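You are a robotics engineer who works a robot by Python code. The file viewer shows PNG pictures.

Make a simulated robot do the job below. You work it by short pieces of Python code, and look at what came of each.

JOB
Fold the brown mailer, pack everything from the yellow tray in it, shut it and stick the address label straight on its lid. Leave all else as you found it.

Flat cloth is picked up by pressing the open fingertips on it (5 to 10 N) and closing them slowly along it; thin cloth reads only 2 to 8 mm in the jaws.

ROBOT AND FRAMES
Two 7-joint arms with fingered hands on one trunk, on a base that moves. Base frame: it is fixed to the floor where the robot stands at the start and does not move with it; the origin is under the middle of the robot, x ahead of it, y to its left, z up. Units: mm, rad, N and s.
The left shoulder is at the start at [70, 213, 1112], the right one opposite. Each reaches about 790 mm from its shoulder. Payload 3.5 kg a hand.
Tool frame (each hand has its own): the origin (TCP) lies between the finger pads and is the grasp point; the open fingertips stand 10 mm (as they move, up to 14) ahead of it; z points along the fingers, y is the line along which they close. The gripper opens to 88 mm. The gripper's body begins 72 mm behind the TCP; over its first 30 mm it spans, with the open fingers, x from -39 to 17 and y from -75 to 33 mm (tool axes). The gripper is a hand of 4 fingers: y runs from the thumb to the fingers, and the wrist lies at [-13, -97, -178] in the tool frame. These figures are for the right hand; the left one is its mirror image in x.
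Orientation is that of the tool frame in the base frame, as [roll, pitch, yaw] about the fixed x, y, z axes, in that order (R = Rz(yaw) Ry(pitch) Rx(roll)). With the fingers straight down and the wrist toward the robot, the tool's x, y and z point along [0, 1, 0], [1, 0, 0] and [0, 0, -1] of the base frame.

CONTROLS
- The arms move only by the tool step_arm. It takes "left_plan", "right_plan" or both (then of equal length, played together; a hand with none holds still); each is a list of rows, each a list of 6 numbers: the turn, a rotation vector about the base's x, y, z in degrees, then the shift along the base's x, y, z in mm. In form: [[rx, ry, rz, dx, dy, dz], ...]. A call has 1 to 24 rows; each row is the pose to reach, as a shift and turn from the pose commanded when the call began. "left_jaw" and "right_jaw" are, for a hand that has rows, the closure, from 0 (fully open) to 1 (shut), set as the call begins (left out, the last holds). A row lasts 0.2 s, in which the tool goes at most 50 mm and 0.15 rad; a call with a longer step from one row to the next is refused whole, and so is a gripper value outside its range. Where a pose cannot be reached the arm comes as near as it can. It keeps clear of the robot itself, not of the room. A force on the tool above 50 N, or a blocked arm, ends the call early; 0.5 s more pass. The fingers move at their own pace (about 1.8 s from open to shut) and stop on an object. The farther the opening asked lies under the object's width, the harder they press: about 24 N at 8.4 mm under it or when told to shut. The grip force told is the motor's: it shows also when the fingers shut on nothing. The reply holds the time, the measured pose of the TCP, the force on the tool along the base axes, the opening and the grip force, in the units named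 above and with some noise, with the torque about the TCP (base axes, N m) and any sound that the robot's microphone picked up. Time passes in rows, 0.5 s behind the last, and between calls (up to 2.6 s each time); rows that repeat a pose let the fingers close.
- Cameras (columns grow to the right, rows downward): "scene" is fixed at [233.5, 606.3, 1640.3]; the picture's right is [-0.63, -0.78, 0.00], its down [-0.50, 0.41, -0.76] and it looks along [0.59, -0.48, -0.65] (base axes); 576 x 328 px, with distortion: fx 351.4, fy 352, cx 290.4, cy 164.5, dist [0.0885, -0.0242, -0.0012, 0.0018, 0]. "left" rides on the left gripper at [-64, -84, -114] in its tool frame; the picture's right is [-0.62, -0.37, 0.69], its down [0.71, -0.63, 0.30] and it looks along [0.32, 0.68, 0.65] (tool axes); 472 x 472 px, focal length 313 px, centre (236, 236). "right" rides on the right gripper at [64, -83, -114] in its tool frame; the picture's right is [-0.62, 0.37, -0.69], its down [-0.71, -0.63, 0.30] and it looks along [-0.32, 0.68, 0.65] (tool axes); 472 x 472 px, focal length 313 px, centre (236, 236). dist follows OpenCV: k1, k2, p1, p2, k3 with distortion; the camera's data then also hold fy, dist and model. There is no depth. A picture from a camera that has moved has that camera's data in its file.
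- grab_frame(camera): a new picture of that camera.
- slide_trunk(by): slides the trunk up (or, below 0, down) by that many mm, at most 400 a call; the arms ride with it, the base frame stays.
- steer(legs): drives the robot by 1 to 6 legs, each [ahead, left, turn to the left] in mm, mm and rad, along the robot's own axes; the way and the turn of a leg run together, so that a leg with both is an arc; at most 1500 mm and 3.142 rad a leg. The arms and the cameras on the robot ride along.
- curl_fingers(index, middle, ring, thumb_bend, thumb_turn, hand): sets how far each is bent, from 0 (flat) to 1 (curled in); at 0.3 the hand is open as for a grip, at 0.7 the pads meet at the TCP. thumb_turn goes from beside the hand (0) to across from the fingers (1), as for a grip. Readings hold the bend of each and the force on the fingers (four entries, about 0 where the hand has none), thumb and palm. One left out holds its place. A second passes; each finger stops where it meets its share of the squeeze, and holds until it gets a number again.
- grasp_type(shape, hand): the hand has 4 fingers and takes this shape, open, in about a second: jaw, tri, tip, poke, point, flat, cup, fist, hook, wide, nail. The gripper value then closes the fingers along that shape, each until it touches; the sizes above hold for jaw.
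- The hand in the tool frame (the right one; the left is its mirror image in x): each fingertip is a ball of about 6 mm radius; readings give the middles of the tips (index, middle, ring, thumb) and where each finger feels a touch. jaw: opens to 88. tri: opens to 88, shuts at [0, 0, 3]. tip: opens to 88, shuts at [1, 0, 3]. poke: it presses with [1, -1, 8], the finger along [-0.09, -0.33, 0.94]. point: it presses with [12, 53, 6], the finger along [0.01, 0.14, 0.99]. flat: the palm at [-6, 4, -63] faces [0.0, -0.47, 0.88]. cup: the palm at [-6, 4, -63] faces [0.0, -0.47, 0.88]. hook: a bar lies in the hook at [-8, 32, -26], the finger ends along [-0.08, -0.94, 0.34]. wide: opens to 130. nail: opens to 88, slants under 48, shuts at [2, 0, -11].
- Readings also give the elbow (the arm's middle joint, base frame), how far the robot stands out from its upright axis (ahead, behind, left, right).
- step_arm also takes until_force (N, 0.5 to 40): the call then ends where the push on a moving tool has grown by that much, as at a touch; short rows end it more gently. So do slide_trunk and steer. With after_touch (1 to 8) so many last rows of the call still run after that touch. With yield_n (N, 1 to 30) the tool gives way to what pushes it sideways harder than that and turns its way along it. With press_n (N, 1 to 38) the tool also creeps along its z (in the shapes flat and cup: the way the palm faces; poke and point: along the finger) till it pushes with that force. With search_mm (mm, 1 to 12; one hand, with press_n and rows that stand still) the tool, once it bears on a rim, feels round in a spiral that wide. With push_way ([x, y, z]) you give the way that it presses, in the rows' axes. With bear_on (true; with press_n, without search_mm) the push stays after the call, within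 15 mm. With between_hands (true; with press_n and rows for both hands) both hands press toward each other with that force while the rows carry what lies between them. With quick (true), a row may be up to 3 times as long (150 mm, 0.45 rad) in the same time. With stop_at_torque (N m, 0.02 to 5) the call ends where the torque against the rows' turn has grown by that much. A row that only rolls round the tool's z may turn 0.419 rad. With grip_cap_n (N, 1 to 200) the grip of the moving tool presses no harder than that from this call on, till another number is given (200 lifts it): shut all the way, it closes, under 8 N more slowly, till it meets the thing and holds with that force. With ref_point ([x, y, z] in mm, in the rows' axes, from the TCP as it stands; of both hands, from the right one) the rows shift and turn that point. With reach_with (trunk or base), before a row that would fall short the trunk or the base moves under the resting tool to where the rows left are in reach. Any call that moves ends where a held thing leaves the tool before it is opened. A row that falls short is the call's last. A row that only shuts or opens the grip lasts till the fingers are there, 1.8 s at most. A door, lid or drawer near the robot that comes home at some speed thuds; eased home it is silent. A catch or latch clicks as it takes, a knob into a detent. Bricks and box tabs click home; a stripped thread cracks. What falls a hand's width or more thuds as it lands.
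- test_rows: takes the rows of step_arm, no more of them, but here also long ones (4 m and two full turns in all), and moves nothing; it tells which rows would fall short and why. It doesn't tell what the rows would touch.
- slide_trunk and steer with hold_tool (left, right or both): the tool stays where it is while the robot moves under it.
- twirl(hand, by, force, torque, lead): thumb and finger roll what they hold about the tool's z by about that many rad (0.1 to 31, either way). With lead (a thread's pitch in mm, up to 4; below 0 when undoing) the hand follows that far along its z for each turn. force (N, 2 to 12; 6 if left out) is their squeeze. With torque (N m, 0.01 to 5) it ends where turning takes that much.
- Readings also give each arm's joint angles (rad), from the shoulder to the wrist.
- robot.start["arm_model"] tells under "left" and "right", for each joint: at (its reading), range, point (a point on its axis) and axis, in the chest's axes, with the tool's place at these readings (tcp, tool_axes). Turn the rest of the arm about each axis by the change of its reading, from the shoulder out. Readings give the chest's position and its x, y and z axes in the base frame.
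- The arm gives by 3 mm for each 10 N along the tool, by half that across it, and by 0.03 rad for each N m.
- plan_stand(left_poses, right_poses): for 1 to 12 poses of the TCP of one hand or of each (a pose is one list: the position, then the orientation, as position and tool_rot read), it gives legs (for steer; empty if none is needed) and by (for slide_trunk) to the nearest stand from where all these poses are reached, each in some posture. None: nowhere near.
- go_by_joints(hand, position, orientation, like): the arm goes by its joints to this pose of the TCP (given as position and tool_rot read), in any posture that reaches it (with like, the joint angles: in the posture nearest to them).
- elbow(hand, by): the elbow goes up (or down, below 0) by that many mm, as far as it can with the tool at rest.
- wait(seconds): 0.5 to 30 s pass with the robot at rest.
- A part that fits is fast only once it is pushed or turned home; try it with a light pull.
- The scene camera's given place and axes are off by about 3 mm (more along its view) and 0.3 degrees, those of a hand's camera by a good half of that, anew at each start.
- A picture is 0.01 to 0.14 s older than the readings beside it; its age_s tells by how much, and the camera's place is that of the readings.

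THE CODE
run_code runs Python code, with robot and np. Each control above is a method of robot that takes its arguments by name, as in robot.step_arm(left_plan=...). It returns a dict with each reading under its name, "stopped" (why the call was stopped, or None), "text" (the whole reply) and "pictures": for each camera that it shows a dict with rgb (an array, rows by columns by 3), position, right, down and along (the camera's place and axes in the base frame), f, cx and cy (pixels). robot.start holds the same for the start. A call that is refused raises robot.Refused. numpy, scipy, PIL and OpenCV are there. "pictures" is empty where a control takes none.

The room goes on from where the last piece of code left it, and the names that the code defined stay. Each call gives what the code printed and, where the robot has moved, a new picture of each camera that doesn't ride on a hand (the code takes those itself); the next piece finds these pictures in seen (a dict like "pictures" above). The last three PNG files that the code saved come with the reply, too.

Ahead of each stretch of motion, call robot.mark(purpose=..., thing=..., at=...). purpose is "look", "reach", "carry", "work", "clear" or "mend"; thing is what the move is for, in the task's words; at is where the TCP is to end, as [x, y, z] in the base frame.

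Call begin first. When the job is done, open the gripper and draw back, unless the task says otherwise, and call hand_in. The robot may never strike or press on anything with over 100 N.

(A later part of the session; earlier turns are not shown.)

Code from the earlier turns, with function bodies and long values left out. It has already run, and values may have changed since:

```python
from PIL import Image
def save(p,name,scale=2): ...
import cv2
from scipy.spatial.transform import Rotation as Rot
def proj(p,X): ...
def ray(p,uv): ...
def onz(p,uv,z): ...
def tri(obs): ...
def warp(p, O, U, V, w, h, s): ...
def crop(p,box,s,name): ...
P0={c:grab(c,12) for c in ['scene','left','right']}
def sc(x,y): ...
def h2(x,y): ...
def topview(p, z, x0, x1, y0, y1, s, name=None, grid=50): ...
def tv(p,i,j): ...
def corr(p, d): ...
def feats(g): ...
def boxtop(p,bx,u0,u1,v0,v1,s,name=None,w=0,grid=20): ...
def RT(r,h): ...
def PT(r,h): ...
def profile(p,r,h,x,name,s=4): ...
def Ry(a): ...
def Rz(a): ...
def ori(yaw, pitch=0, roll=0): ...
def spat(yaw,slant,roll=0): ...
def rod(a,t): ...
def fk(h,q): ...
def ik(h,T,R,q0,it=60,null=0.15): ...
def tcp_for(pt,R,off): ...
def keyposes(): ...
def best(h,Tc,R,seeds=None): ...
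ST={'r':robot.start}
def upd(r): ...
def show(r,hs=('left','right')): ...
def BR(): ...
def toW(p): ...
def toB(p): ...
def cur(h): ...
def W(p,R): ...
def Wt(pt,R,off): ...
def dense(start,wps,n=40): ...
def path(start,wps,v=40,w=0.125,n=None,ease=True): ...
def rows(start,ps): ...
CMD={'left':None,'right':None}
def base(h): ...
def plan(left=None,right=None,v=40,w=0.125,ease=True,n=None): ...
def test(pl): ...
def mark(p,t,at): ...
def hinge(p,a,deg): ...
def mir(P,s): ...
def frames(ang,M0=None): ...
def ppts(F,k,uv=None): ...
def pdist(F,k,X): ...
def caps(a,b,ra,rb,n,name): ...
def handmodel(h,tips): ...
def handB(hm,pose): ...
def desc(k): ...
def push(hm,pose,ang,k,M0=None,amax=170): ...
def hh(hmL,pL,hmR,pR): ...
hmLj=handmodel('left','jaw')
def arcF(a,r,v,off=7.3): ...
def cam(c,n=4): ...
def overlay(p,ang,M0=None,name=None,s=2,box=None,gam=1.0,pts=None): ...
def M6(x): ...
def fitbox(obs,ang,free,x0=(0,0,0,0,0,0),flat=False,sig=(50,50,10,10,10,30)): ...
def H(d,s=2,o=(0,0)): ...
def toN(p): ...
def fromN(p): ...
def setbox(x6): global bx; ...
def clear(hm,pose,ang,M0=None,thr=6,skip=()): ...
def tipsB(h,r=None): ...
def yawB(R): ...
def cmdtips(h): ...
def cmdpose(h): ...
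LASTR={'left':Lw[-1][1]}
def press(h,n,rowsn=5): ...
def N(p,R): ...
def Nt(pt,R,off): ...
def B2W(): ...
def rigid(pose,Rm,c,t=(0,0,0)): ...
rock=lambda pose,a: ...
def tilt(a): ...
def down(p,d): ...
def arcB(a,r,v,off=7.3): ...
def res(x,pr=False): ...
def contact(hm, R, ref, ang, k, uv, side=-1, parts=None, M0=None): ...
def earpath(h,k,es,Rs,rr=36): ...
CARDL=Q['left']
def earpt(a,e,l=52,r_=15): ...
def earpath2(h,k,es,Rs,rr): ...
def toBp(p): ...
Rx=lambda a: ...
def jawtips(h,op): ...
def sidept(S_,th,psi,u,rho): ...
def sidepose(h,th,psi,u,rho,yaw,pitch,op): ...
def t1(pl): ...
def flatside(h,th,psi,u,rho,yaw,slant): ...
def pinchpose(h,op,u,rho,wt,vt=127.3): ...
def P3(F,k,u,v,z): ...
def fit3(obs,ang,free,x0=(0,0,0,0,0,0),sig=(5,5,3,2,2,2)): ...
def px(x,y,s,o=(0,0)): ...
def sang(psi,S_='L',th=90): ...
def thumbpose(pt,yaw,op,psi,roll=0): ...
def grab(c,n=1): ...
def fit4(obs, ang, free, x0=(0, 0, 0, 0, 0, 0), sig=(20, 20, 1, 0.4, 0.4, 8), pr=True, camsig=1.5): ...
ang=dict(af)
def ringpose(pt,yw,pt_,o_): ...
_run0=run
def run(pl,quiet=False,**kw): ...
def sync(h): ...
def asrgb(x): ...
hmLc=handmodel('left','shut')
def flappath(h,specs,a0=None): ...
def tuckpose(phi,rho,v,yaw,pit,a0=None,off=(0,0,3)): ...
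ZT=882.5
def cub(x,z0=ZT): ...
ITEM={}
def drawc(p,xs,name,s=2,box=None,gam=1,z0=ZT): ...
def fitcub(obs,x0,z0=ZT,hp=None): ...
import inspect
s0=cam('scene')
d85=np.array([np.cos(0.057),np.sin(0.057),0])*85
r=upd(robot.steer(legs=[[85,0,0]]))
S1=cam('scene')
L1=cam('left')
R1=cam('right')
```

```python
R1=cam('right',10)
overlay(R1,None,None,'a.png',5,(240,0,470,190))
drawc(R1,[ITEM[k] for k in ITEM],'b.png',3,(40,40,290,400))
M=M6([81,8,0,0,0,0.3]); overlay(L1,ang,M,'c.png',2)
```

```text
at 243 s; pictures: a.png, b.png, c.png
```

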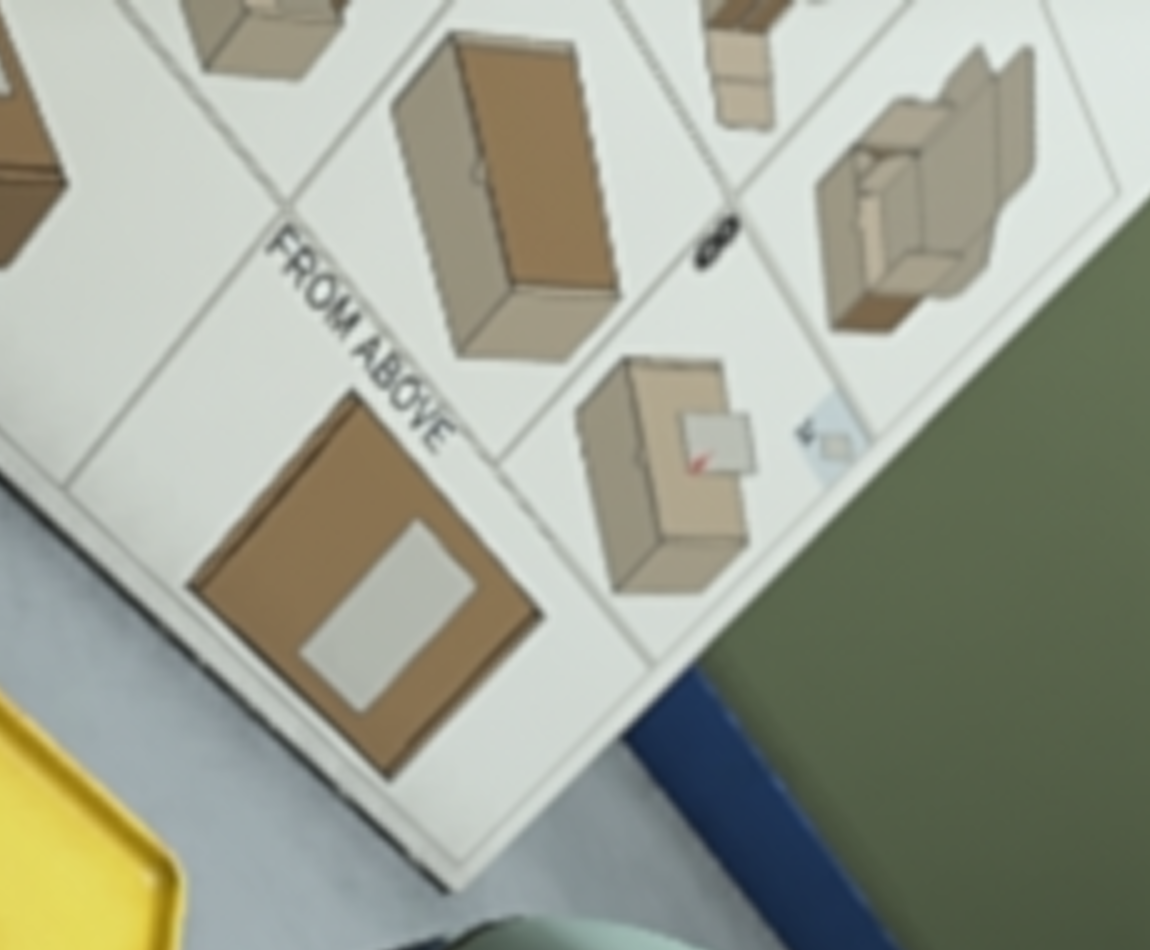

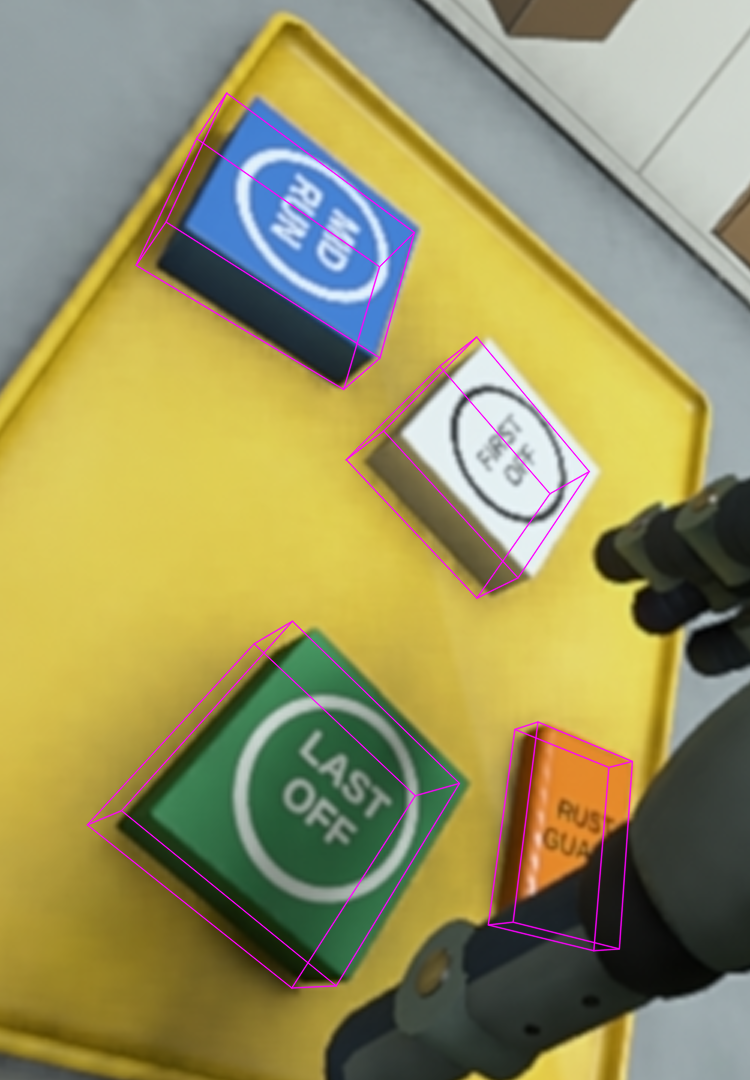

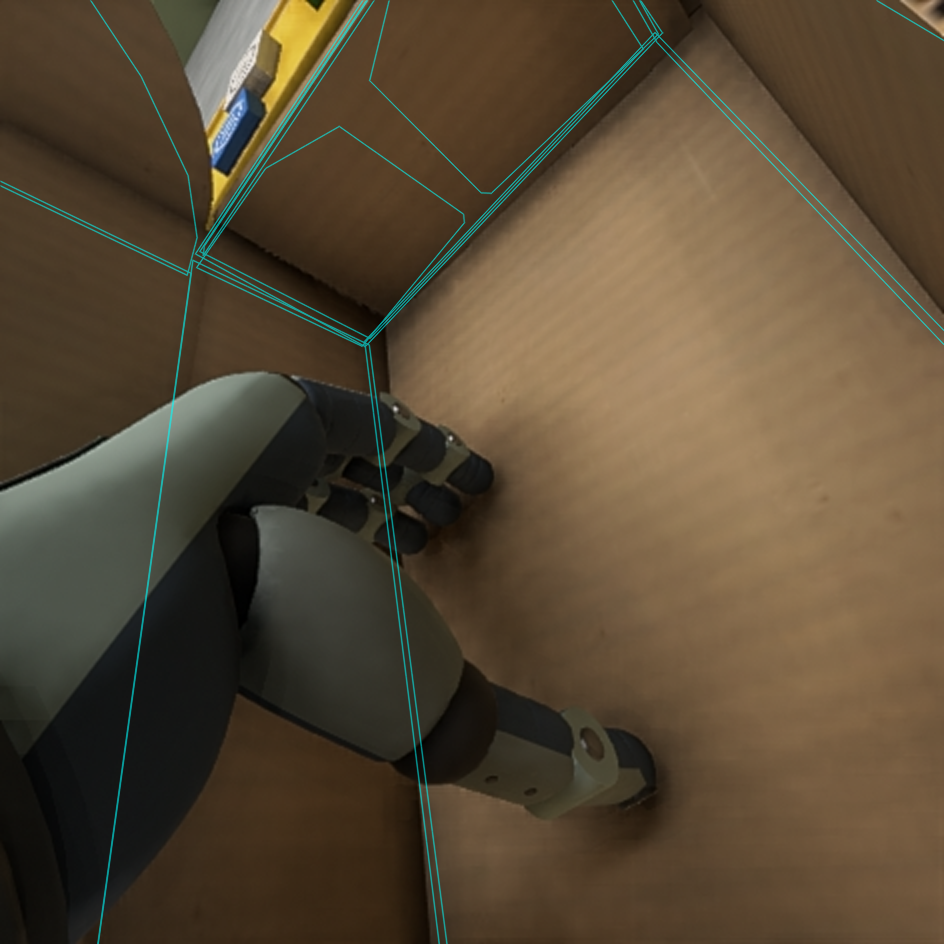

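```python
src=np.float32([(353,392),(543,612),(389,779),(189,585)]); dst=np.float32([(79,120),(79,-120),(-79,-120),(-79,120)])
Hm=cv2.getPerspectiveTransform(src,dst)
print(cv2.perspectiveTransform(np.float32([[(417,519),(477,586),(360,715),(299,652)]]),Hm).round(1))
im=overlay(R1,None,None,None,5,(240,0,470,190))
H2=cv2.getPerspectiveTransform(src,np.float32([(200,200),(680,200),(680,516),(200,516)]))
Image.fromarray(cv2.warpPerspective(im,H2,(900,700))).save('a.png')
o=(40,40)
def q(x,y): return px(x,y,3,o)
OBS={'blue':{0:q(257,97),1:q(420,229),2:q(377,354),3:q(184,226),7:q(157,268),6:q(343,389)},
 'white':{0:q(487,338),1:q(600,471),2:q(530,575),3:q(401,433),7:q(364,462),6:q(492,594)},
 'green':{0:q(315,628),1:q(469,783),2:q(344,983),3:q(151,816),7:q(117,825),4:q(276,652)}}
IT2={}
for k,ob in OBS.items():
    x,e=fitcub([(R1,ob,1.0)],np.array(ITEM[k],float)); IT2[k]=x; print(k,x.round(2),np.degrees(x[2]).round(1),e,'old',np.array(ITEM[k]).round(1))
drawc(R1,[IT2[k] for k in IT2],'b.png',3,(40,40,290,400))
M=M6([72,4,0,0,0,0.3]); overlay(S1,ang,M,'c.png',5,(200,100,380,280),0.7)
```

```text
[[[ 56.8  16.3]
  [ 57.1 -60.1]
  [-61.  -59.9]
  [-59.7  16.8]]]
blue [ 893.68 -309.36    0.1    57.47   58.31   20.03] 5.8 0.41442567416649057 old [ 889.8 -306.5    0.1   53.6   63.4   20.5]
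white [ 871.04 -391.89   -0.24   57.72   57.75   19.92] -14.0 0.32694560579985 old [ 867.1 -387.3   -0.3   58.    58.1   20.5]
green [ 746.11 -377.1    -0.28   57.72   57.13   19.91] -16.1 0.5050315145691285 old [ 744.6 -372.7   -0.3   57.7   60.3   20.5]
at 243 s; pictures: a.png, b.png, c.png
```

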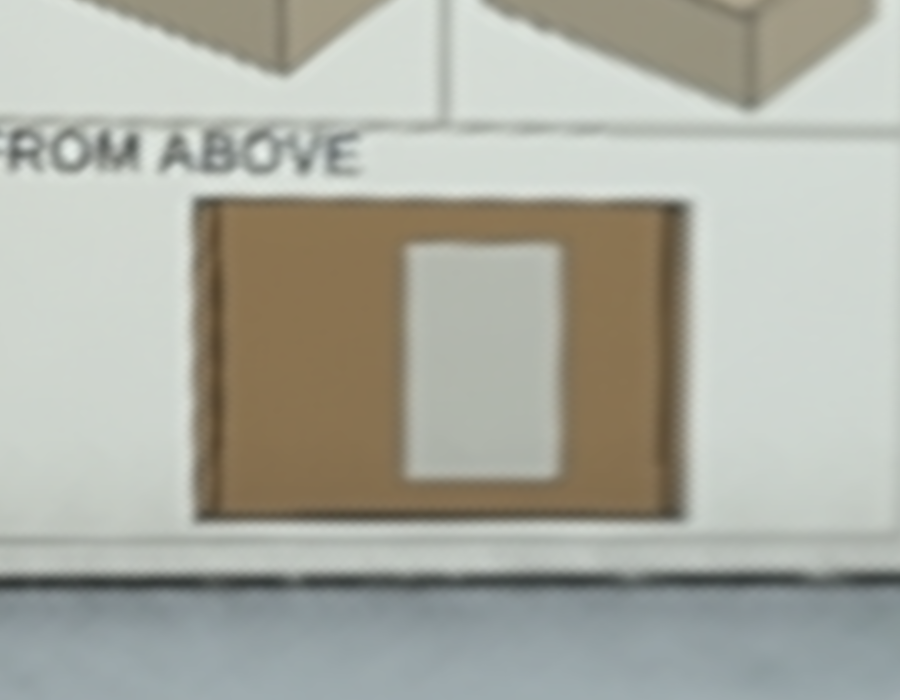

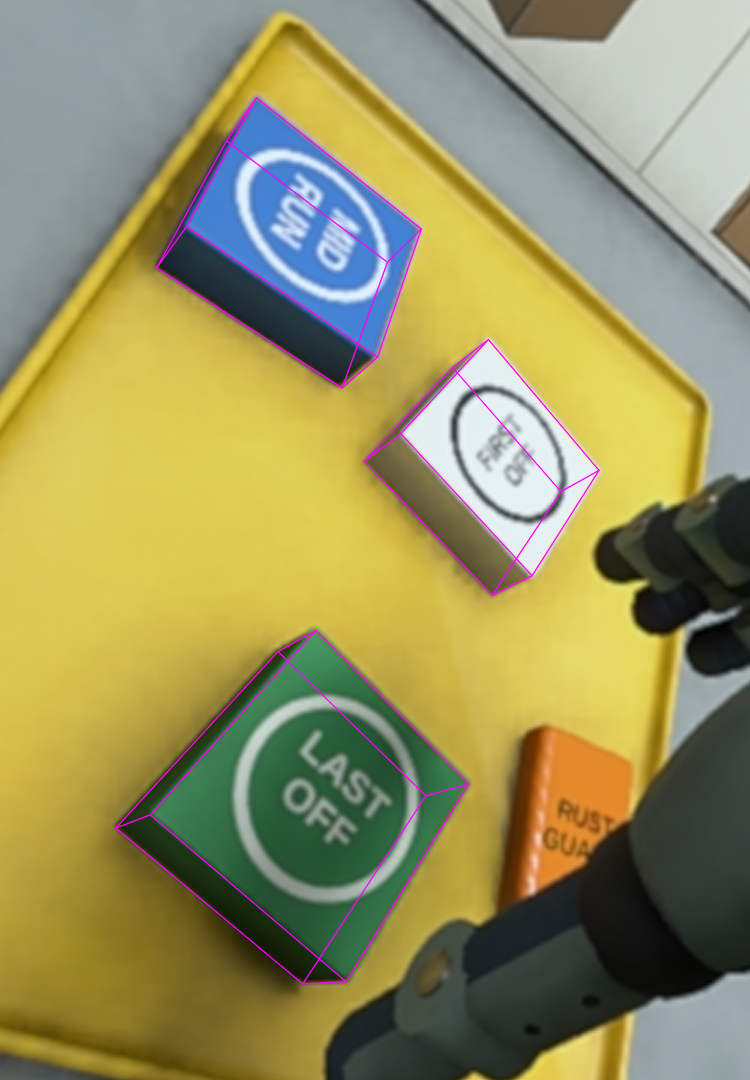

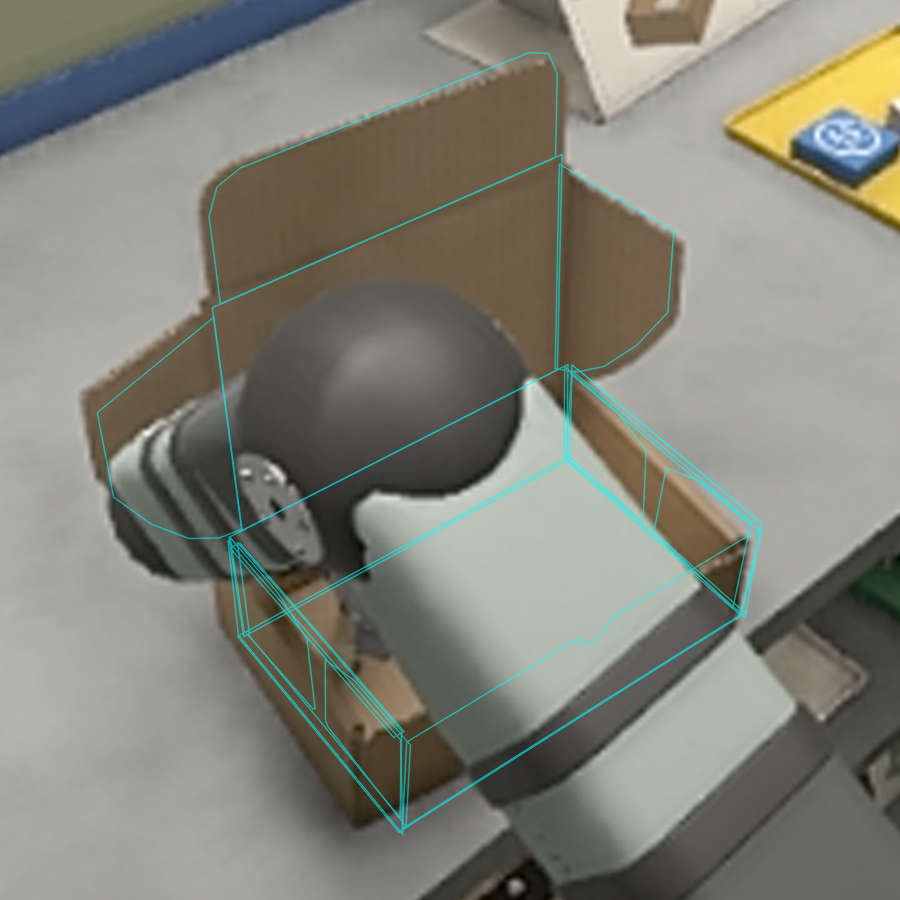

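```python
o=(200,100)
def q(x,y): return px(x,y,5,o)
def l(x,y): return px(x,y,2)
obs=[(S1,('base',-78,119.3,-2.6),q(358,828)),(S1,('base',-79,119.3,74),q(349,738)),(S1,('base',78,119.3,-2.6),q(216,612)),
 (S1,('lid',300.35,107.2,0),q(204,297)),(S1,('lid',300.35,-107.2,0),q(567,166)),(S1,('dustL',269.7,172.9,0),q(82,395)),(S1,('dustR',269.7,-172.9,0),q(684,244)),
 (S1,('base',-80,-119,74),q(752,535)),
 (L1,('base',75.3,-110.8,0),l(387,318)),(L1,(('base',-70,-110.8,0),('base',70,-110.8,0)),l(660,62)),(L1,(('base',-75.3,-110,0),('base',-75.3,110,0)),l(940,308)),(L1,(('base',-75.3,-110,0),('base',-75.3,110,0)),l(712,20)),(L1,(('base',75.3,-110,0),('base',75.3,110,0)),l(429,940)),
 (L1,('lid',152.15,-107.2,0),l(210,228))]
x6,a2=fit4(obs,ang,['lid','dustR','dustL'],x0=(72,4,0,0,0,-4))
overlay(S1,a2,M6(x6),'c.png',5,(200,100,380,280),0.7); overlay(L1,a2,M6(x6),'b.png',2)
```

```text
('lid', 300.35, -107.2, 0) [ 1.4 -0.7]
   ('lid', 152.15, -107.2, 0) [0.1 1.6]
pose [77.34  9.72  0.02  0.   -0.58 -4.67] {'lid': 3.2, 'dustR': 58.3, 'dustL': 0.9} cam offs [[1.3, 1.3, 0.1], [-1.2, -1.3, -0.0]]
at 243 s; pictures: c.png, b.png
```

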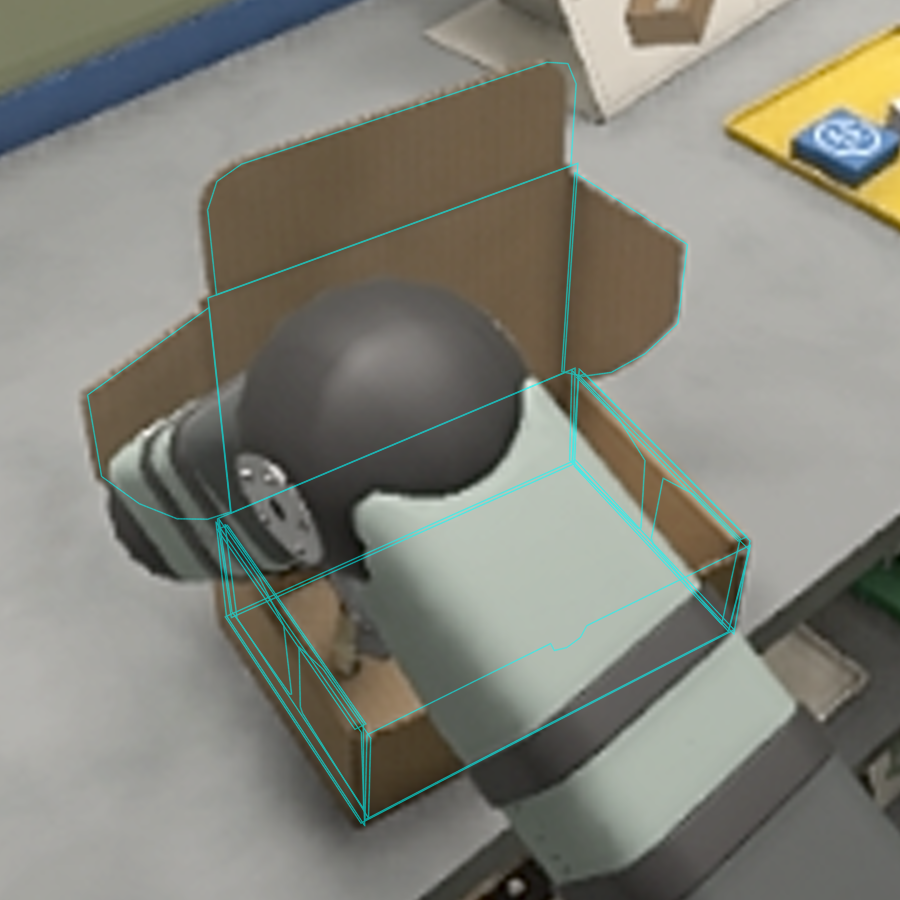

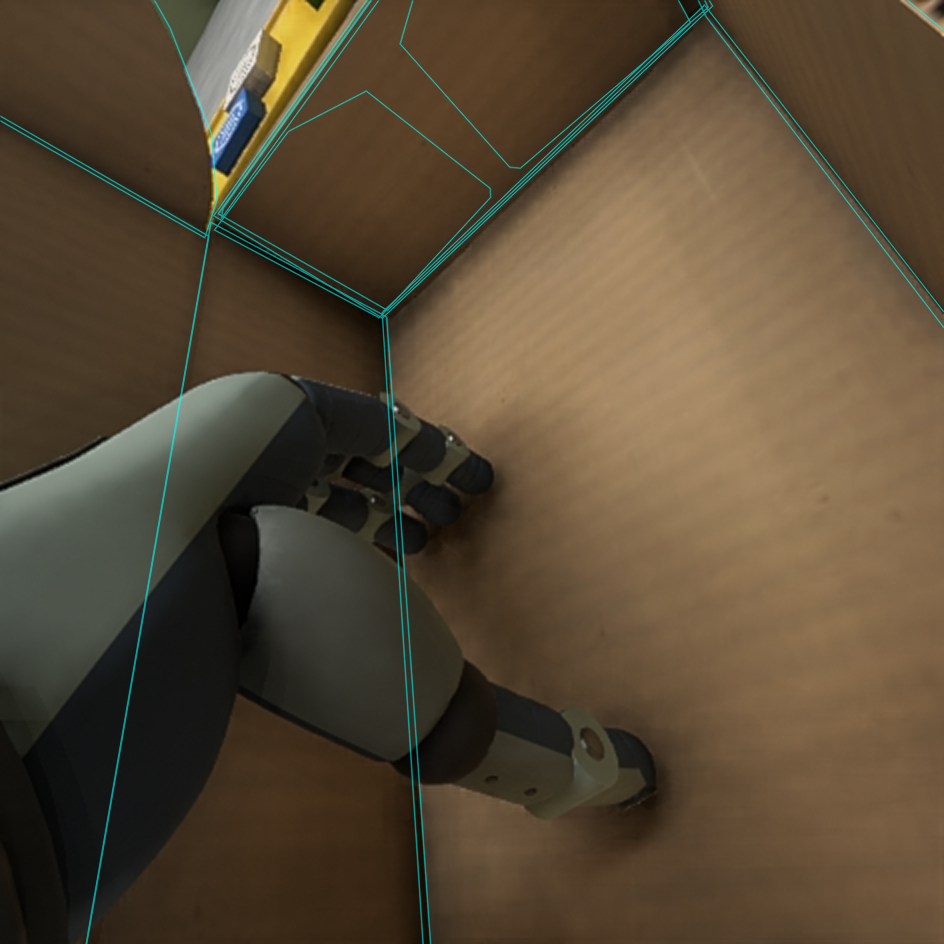

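```python
setbox(x6); ang.update(lid=3,dustR=60,dustL=0)
print(ST['r']['text'][-900:])
print(toN(toW([[-80,120,0],[-80,-120,0]])), tipsB('left').round(1), toB(cur('left')[0]))
for h in ('left','right'):
    LASTR[h]=Rz(np.degrees(0.064-0.057))@LASTR[h]
    print(h,Rot.from_matrix(cur(h)[1]@LASTR[h].T).as_rotvec(degrees=True))
    try: print(cmdpose(h)[0]-cur(h)[0])
    except Exception as e: print(e)
```

```text
blank in bench frame [10.57 32.05  0.  ] -10.55534486157042
, [-2.6, -50.7, 6.7]]
left_joint angles: [2.246, 0.072, 0.105, 1.625, -0.592, -0.429, -1.112]
left_elbow: [542.6, 377.4, 1272.4]
right_position: [733.1, -372.1, 987.2]
right_tool_rot: [-3.139, -0.004, 1.307]
right_ft_force: [-0.9, -0.5, 0.4]
right_wrist_torque: [-0.02, 0.02, 0.0]
right_gripper_width: 86.0
right_grasp_force: 0.1
right_shape: jaw
right_bend: [0.3, 0.3, 0.3, 0.24, 0.97]
right_finger forces: [0.0, 0.1, 0.0, 0.0, 0.0, 0.1]
right_fingertips: [[5.0, 50.7, 2.0], [-9.0, 50.1, 3.0], [-23.4, 49.9, 0.2], [-0.7, -50.2, 1.1]]
right_joint angles: [2.545, 1.457, 0.956, 1.595, 1.333, 0.157, -1.173]
right_elbow: [388.8, -369.2, 1147.4]
trunk travel left (down, up): [-674.0, 166.0]
robot x, y, heading: [241.8, 130.5, 0.064]
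stands out: [559.0, 265.0, 280.0, 577.0]
chest position: [241.5, 126.0, 1110.0]
chest axes: [[0.998, 0.0633, -0.0014], [-0.0633, 0.998, 0.0017], [0.0015, -0.0016, 1.0]]
[[-46.09 164.67   0.  ]
 [-90.05 -71.27   0.  ]] [[32.9 -6.6  6. ]
 [46.  -2.6  6.6]
 [57.9  1.8  9.5]
 [ 6.8 75.6  5.3]] [22.83 33.68  8.3 ]
left [ 0.37 -0.21 -0.38]
[-0.65  1.23  0.57]
right [ 0.26  0.08 -0.35]
[1.4  0.55 0.88]
at 243 s; pictures: scene
```

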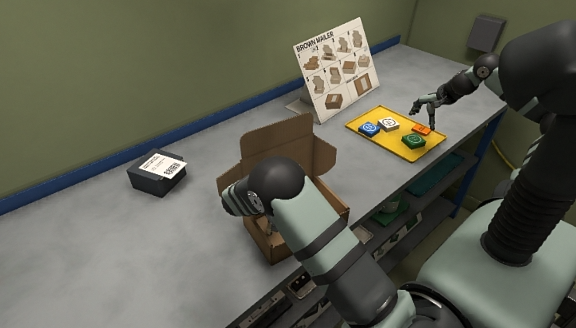

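```python
for h in ('left','right'):
    LASTR[h]=Rz(-0.35)@LASTR[h]; sync(h)
def grasp(x,dz=15,off=-4):
    R=ori(np.degrees(x[2])); return np.array([x[0],x[1],ZT+dz])-R@np.array([off,0,0]),R
def upz(p,d): return p[0]+np.array([0,0,d]),p[1]
wl=[W((22,35,50),ori(-71,3)),W((18,48,98),ori(-72,12)),W((18,115,114),ori(-76,30)),W((25,185,112),ori(-80,45))]
g=grasp(IT2['green'])
wr=[upz(g,45),g]
pl=plan(wl,wr,v=35,w=0.11)
for i,p in enumerate(pl['left']): print(i,toB(p[0]).round(0),clear(hmLj,p,ang,thr=10),clear(hmLc,p,ang,thr=10),pl['right'][i][0].round(0))
print(t1(pl))
```

```text
sync left meas-cmd [ 0.7 -1.2 -0.6]
sync right meas-cmd [-1.4 -0.9 -0.9]
0 [22. 35. 26.] ['back:ring1 9@(139,0)'] [] [ 737. -372.  983.]
1 [22. 36. 58.] [] [] [ 741. -372.  973.]
2 [19. 42. 88.] [] [] [ 744. -373.  964.]
3 [ 17.  54. 102.] [] [] [ 746. -373.  954.]
4 [ 17.  74. 109.] ['topL:thumb 9@(4,194)'] [] [ 747. -373.  943.]
5 [ 17.  97. 113.] [] [] [ 747. -373.  933.]
6 [ 18. 121. 114.] [] [] [ 747. -373.  923.]
7 [ 20. 146. 114.] [] [] [ 747. -373.  912.]
8 [ 23. 173. 113.] [] [] [ 747. -373.  902.]
9 [ 25. 185. 112.] [] [] [ 747. -373.  898.]
(10, 'every row is in reach')
at 243 s; pictures: scene
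```

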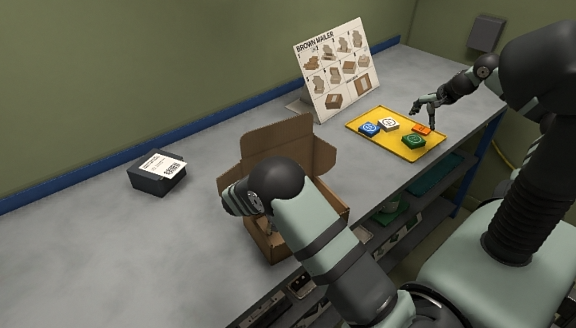

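```python
mark('reach','green item in the yellow tray',g[0])
r=run(pl,left_jaw=1.0,right_jaw=0.12)
S1=cam('scene'); R1=cam('right')
overlay(S1,ang,None,'a.png',5,(200,100,380,280),0.7); drawc(R1,[IT2['green']],'b.png',2)
print(r['right_fingertips'])
```

```text
t 244.1 stopped stopped in row 3 (left hand): the held thing left the tool; the commanded pose is now the measured one
  left pos [748.9 219.6 907. ] box [26.34 35.35 24.  ] F [-0.2, 0.4, -0.1] T [0.03, 0.01, -0.01] w 44.8 ff [0.0, 0.0, 0.1, 0.0, 0.1, 0.1] q [ 2.29  0.08  0.11  1.63 -0.6  -0.46 -1.1 ]
  right pos [ 739.4 -369.8  980.2] box [  92.46 -550.41   97.2 ] F [-0.6, 0.3, -0.6] T [0.01, 0.0, -0.02] w 75.7 ff [0.0, 0.0, 0.0, 0.0, 0.1, 0.0] q [ 2.53  1.45  0.94  1.6   1.31  0.16 -1.17]
  TEXT: left joints allow a turn about the tool's z of: [2.793, -1.571] | right joints allow a turn about the tool's z of: [1.92, -1.92] | stopped in row 3 (left hand): the held thing left the tool; the commanded pose is now the measured one
  err left [   1.34 -149.65  -88.  ] [42.76  5.13  8.97]
  err right [-8.2   2.42 82.7 ] [0.35 0.41 0.77]
[[5.4, 34.7, 5.5], [-9.1, 40.1, 2.6], [-23.1, 45.1, 0.5], [-0.9, -25.7, 5.2]]
at 245 s; pictures: scene, a.png, b.png
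```

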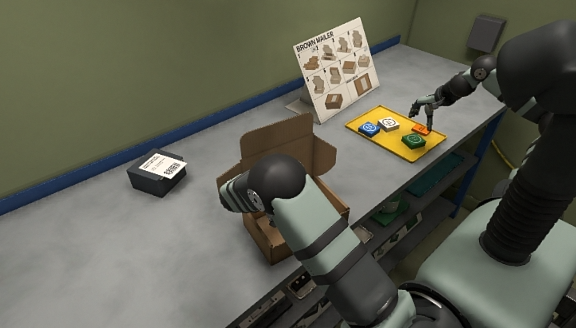

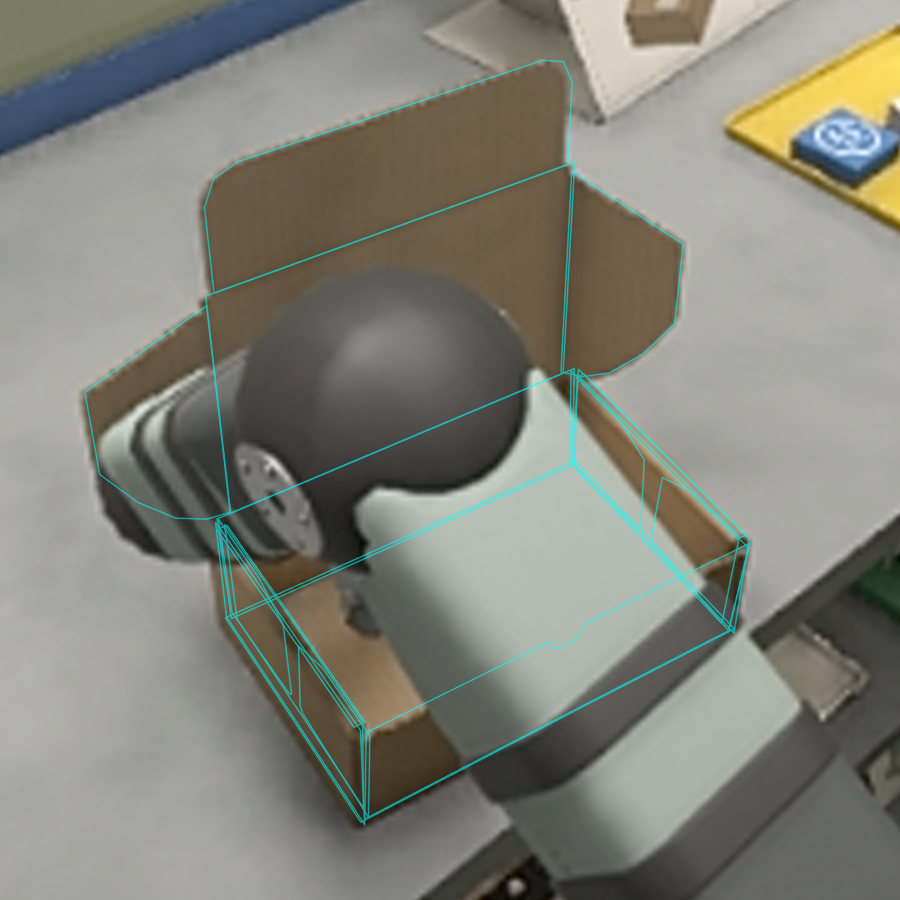

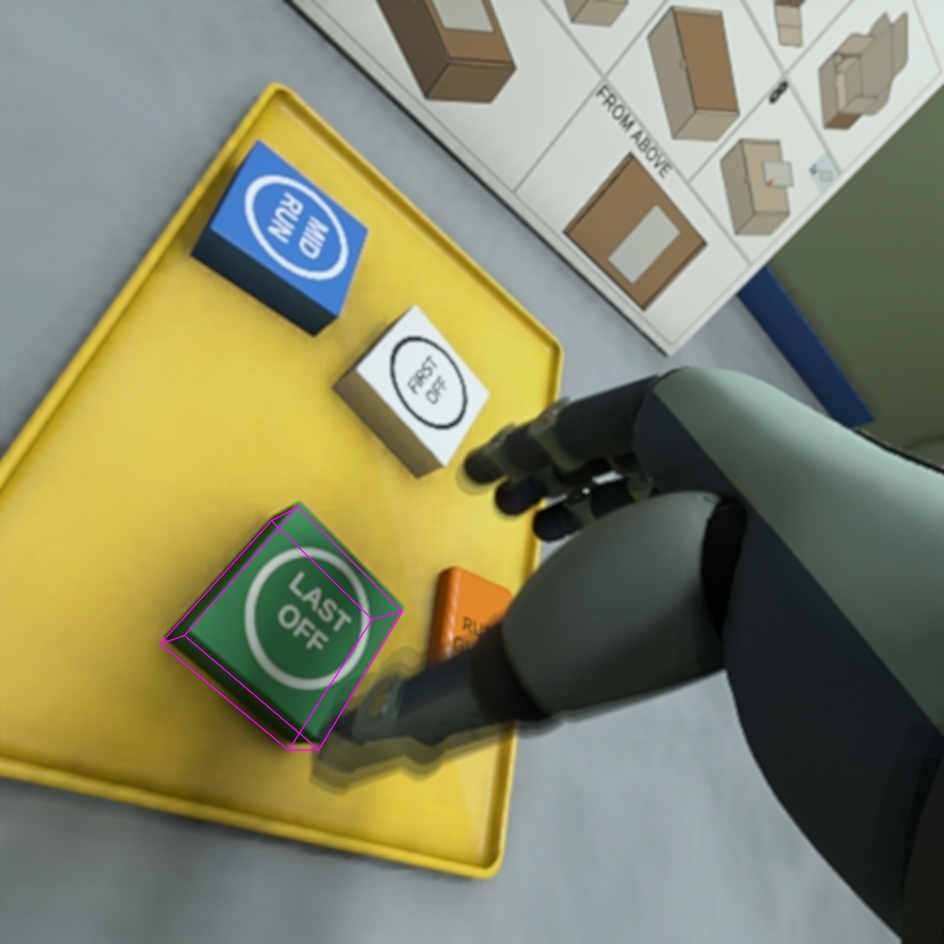

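```python
sync('left'); sync('right')
pl=plan(wl,wr,v=35,w=0.11)
r=run(pl,left_jaw=1.0,right_jaw=0.12)
S1=cam('scene'); R1=cam('right')
overlay(S1,ang,None,'a.png',5,(200,100,380,280),0.7); drawc(R1,[IT2['green']],'b.png',2)
print(r['right_fingertips'])
```

```text
sync left meas-cmd [  7.8 -10.7  -1.7]
Traceback (most recent call last):
  File "code139", line 1, in <module>
    sync('left'); sync('right')
    ~~~~^^^^^^^^
  File "code101", line 8, in sync
    if np.linalg.norm(d)>6 and np.linalg.norm(ST['r'][h+'_ft_force'])<6: raise Exception('offset?')
                                                                         ^^^^^^^^^^^^^^^^^^^^^^^^^^
Exception: offset?
at 245 s; pictures: scene
```

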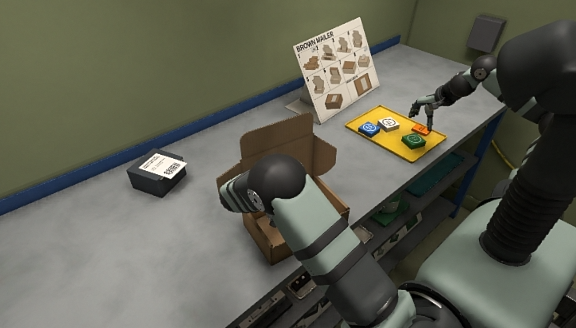

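```python
CMD['left']=None; CMD['right']=None
print(toB(cmdtips('left')).round(1), cmdtips('right').round(1))
pl=plan(wl,wr,v=35,w=0.11)
r=run(pl,left_jaw=1.0,right_jaw=0.12)
S1=cam('scene'); R1=cam('right')
overlay(S1,ang,None,'a.png',5,(200,100,380,280),0.7); drawc(R1,[IT2['green']],'b.png',2)
print(r['right_fingertips'])
```

```text
[[20.2 28.9 23. ]
 [34.4 28.7 23. ]
 [46.5 36.3 26. ]
 [19.  45.9 23. ]] [[ 781. -377.  978.]
 [ 778. -391.  978.]
 [ 775. -405.  982.]
 [ 694. -359.  979.]]
t 248.6 stopped None
  left pos [764.3 368.3 995.5] box [ 22.56 184.8  112.5 ] F [0.1, 0.7, -0.1] T [0.0, 0.01, -0.03] w 0.0 ff [0.0, 0.0, 0.0, 0.0, 0.1, 0.2] q [ 1.56  0.81  1.06  0.94 -1.12 -1.34 -0.85]
  right pos [ 744.7 -373.1  897.5] box [  98.13 -553.     14.5 ] F [-1.1, 0.0, -1.1] T [0.0, -0.01, 0.01] w 79.2 ff [0.0, 0.0, 0.1, 0.1, 0.1, 0.0] q [ 2.38  1.52  0.82  1.64  1.03  0.24 -1.18]
  TEXT: left joints allow a turn about the tool's z of: [0.0, -4.363] | right joints allow a turn about the tool's z of: [1.92, -1.92]
  err left [-2.44 -0.2   0.5 ] [ 0.51 -0.09  0.23]
  err right [-2.52 -0.17  0.  ] [-0.23 -0.39 -0.09]
[[5.7, 45.3, 3.3], [-9.0, 44.4, 3.8], [-23.1, 45.1, 0.5], [0.3, -44.8, 2.7]]
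at 249 s; pictures: scene, a.png, b.png
```

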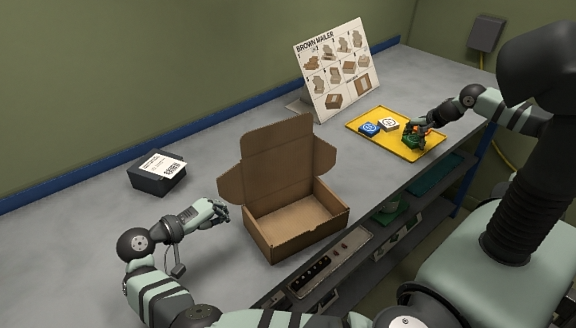

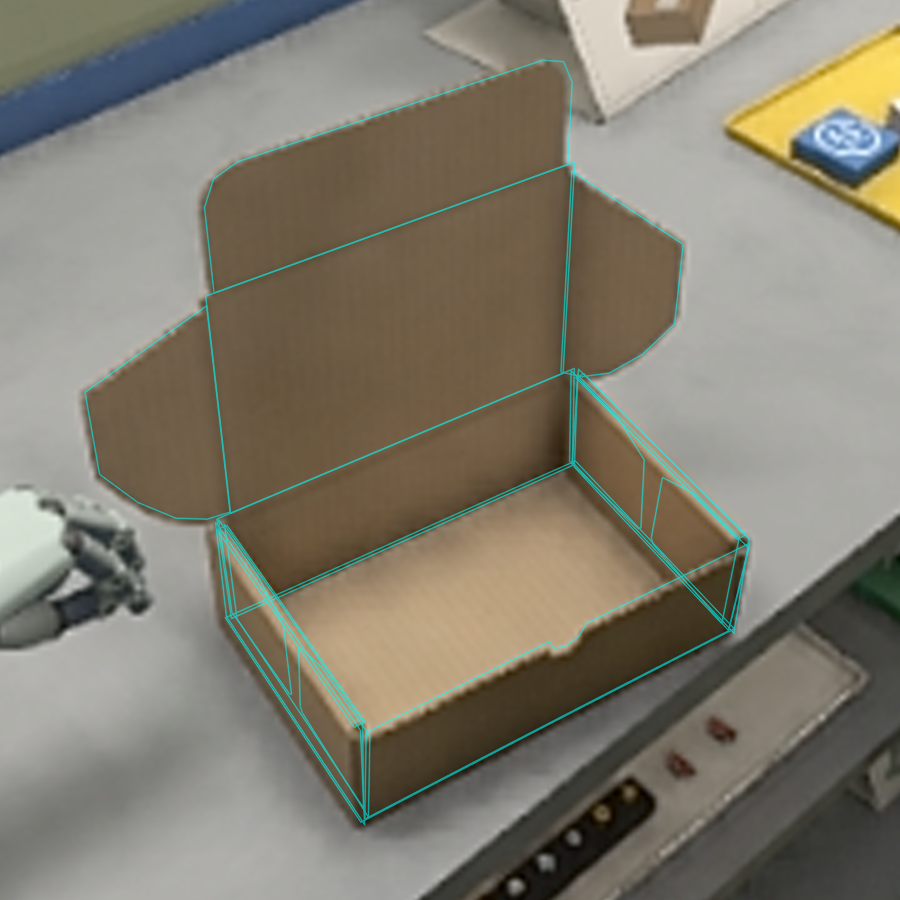

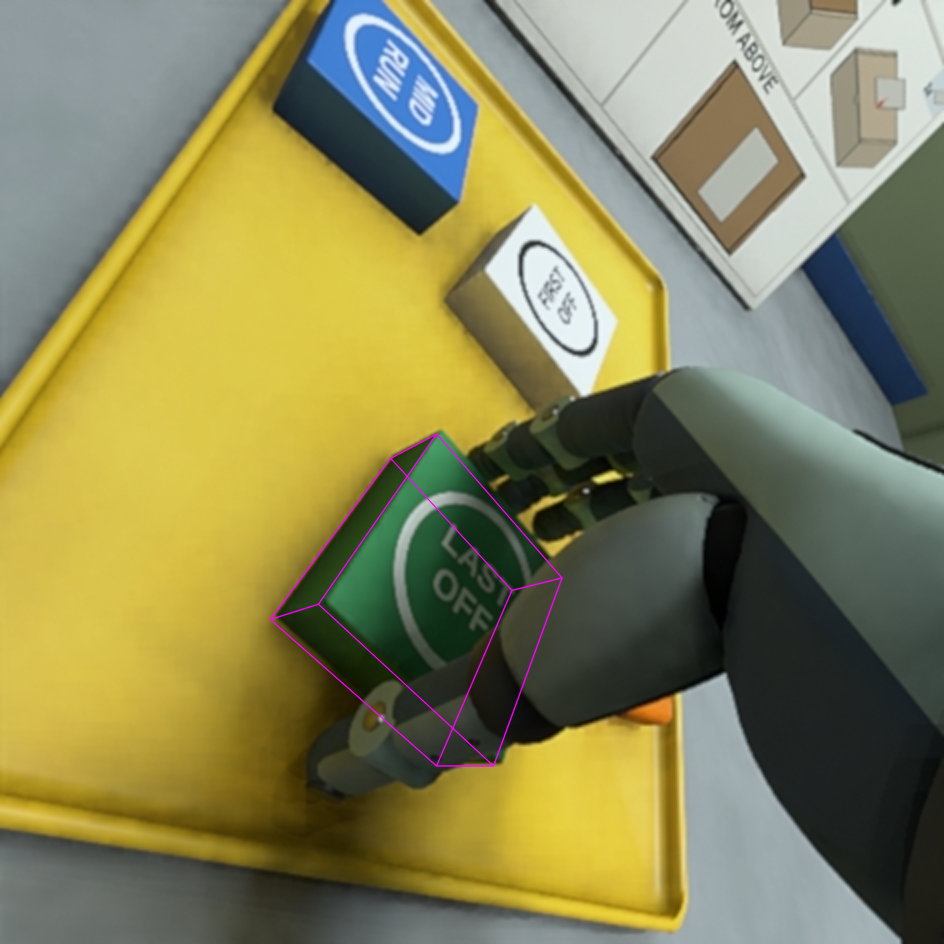

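```python
sync('left'); sync('right')
def hold_rows(h,n,**kw):
    r=upd(robot.step_arm(**{h+'_plan':[[0]*6]*n},**kw)); 
    if r['stopped'] is not None: CMD[h]=None
    show(r,(h,)); return r
r=hold_rows('right',1,right_jaw=1.0,grip_cap_n=12)
print(r['right_fingertips'],r.get('right_touch'),r['right_grasp_force'])
def withitem(h,op,lx=58,ly=58,z0=-5,z1=15,off=-4):
    X,rad,nm=handmodel(h,jawtips(h,op)*([-1,1,1] if h=='left' else 1))
    P_=np.array([[off+a*lx/2,b*ly/2,z] for a in (-1,0,1) for b in (-1,0,1) for z in (z0,z1)])
    return np.r_[X,P_],np.r_[rad,np.zeros(len(P_))],list(nm)+['item']*len(P_)
hmI=withitem('right',58)
def carry(v,u=8,w=15.5):
    p=cur('right'); b=toB(p[0]); Rb=BR().T@p[1]; y0=np.degrees(np.arctan2(Rb[1,1],Rb[0,1]))
    return [W(b+[-3,3,40],ori(y0)),W((b[0]*0.6-15,b[1]+110,108),ori(y0*0.7)),W((-42,-190,120),ori(y0*0.2)),W((-42,min(-95,v-50),118),ori(0)),W((u-12,v-10,98),ori(0)),W((u,v,55),ori(0)),W((u,v,w),ori(0))]
pl=plan(right=carry(67),v=45)
for i,p in enumerate(pl['right']): print(i,toB(p[0]).round(0),clear(hmI,p,ang,thr=15,skip=('bench',)))
print(t1(pl))
R1=cam('right'); overlay(R1,None,None,'a.png',2)
```

```text
sync left meas-cmd [ 1.5 -0.2 -2.2]
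sync right meas-cmd [-0.4  1.1 -1.3]
t 250.3 stopped None
  right pos [ 744.6 -373.   897.2] box [  98.02 -552.92   14.2 ] F [0.5, 0.4, -0.2] T [0.02, -0.01, 0.04] w 54.9 ff [0.9, 1.5, 0.3, 0.1, 3.0, 0.0] q [ 2.38  1.52  0.82  1.64  1.03  0.24 -1.18]
  TEXT: right joints allow a turn about the tool's z of: [1.92, -1.92]
[[4.4, 32.0, 3.7], [-8.6, 30.9, 3.1], [-22.0, 32.0, -0.1], [0.3, -36.2, 2.0]] [[5.4, 26.3, 4.0], [-9.3, 26.7, 3.4], [-23.1, 25.5, -0.3], [-0.2, -31.3, 2.4]] 11.9
0 [  97. -553.   40.] []
1 [  86. -534.   75.] []
2 [  69. -498.   94.] []
3 [  51. -460.  105.] []
4 [  35. -420.  110.] []
5 [  18. -380.  113.] []
6 [   1. -340.  116.] []
7 [ -14. -300.  118.] []
8 [ -27. -258.  119.] []
9 [ -38. -216.  120.] []
10 [ -44. -173.  120.] []
11 [ -44. -129.  119.] ['dustR:middle1 11@(225,-190)']
12 [-41. -86. 118.] []
13 [-35. -43. 115.] []
14 [-26.  -1. 112.] []
15 [-13.  40. 105.] []
16 [ 4. 64. 78.] []
17 [ 8. 67. 35.] ['back:middle1 14@(140,58)']
18 [ 8. 67. 16.] ['base:item 0@(-21,34)', 'back:middle1 13@(120,58)']
(19, 'every row is in reach')
at 250 s; pictures: scene, a.png
```

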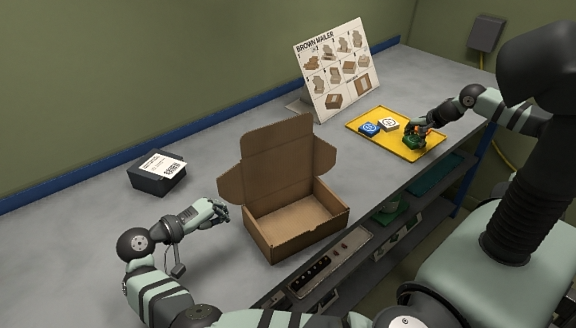

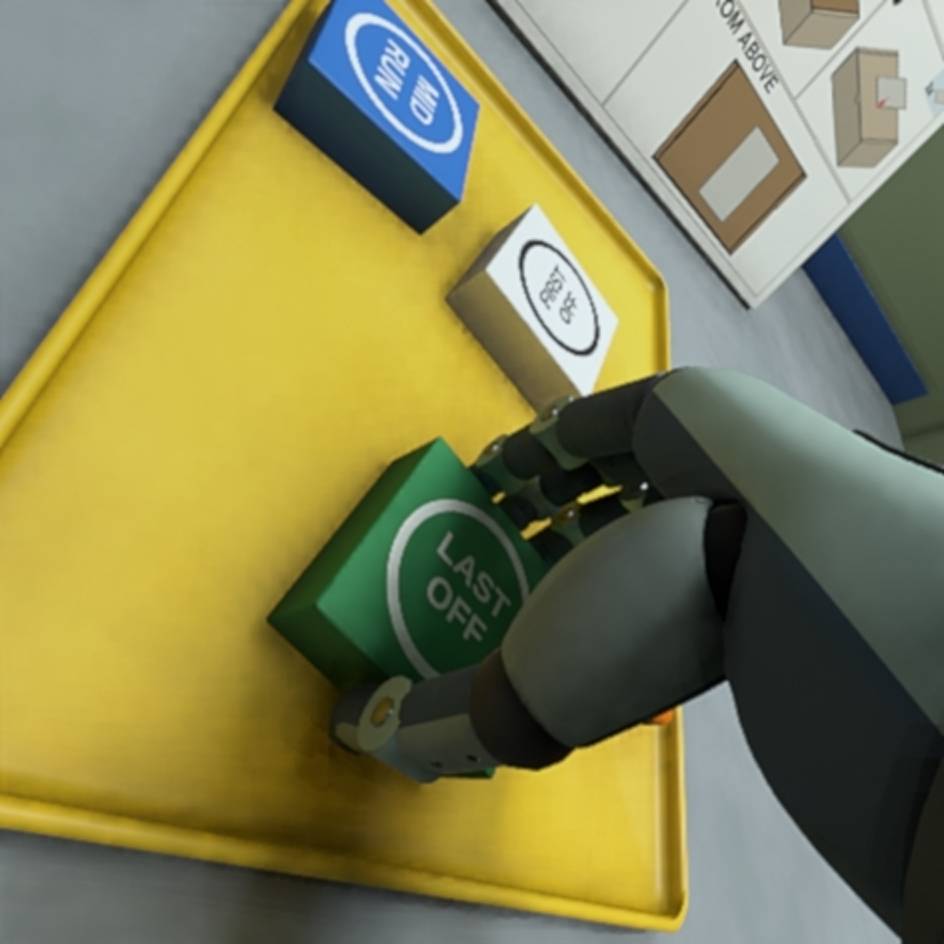

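```python
def carry(v,u=1,w=16):
    p=base('right'); b=toB(p[0]); Rb=BR().T@p[1]; y0=np.degrees(np.arctan2(Rb[1,1],Rb[0,1]))
    return [W(b+[-3,3,40],ori(y0)),W((b[0]*0.6-15,b[1]+110,108),ori(y0*0.7)),W((-48,-190,120),ori(y0*0.2)),W((-46,min(-100,v-45),118),ori(0)),W((u-12,v-8,98),ori(0)),W((u,v,55),ori(0)),W((u,v,w),ori(0))]
def soft_end(pl,h='right'):
    ps=pl[h]; a,b=ps[-2],ps[-1]; pl[h]=ps[:-1]+[(a[0]*0.25+b[0]*0.75,b[1]),b]; return pl
wp=carry(67); pl=soft_end(plan(right=wp,v=45))
mark('carry','green item into the mailer',wp[-1][0])
r=run(pl)
R1=cam('right'); overlay(R1,ang,None,'a.png',2); print(r['right_fingertips'],r.get('right_touch'))
```

```text
t 255.5 stopped None
  left pos [763.7 369.9 995.9] box [ 21.76 186.31 112.9 ] F [-0.5, 0.3, -0.2] T [0.02, 0.03, 0.03] w 0.0 ff [0.1, 0.0, 0.0, 0.0, 0.0, 0.1] q [ 1.57  0.81  1.05  0.94 -1.13 -1.34 -0.85]
  right pos [726.5 254.6 898.4] box [-0.36 67.19 15.4 ] F [-1.2, -0.2, -1.5] T [-0.01, -0.04, -0.01] w 53.7 ff [5.4, 3.8, 1.5, 0.0, 10.7, 0.0] q [ 2.08 -0.35  1.09  1.44  1.24  0.05  0.38]
  TEXT: right joints allow a turn about the tool's z of: [0.0, -2.793]
  err right [-1.36  0.19 -0.6 ] [-0.4  -0.39  0.16]
[[4.7, 31.6, 2.4], [-9.2, 31.2, 3.1], [-23.7, 31.0, 0.7], [0.3, -33.2, 3.1]] [[4.7, 28.1, 2.6], [-9.1, 26.9, 3.2], [-23.3, 26.8, 0.4], [0.6, -30.4, 2.7]]
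at 256 s; pictures: scene, a.png
```

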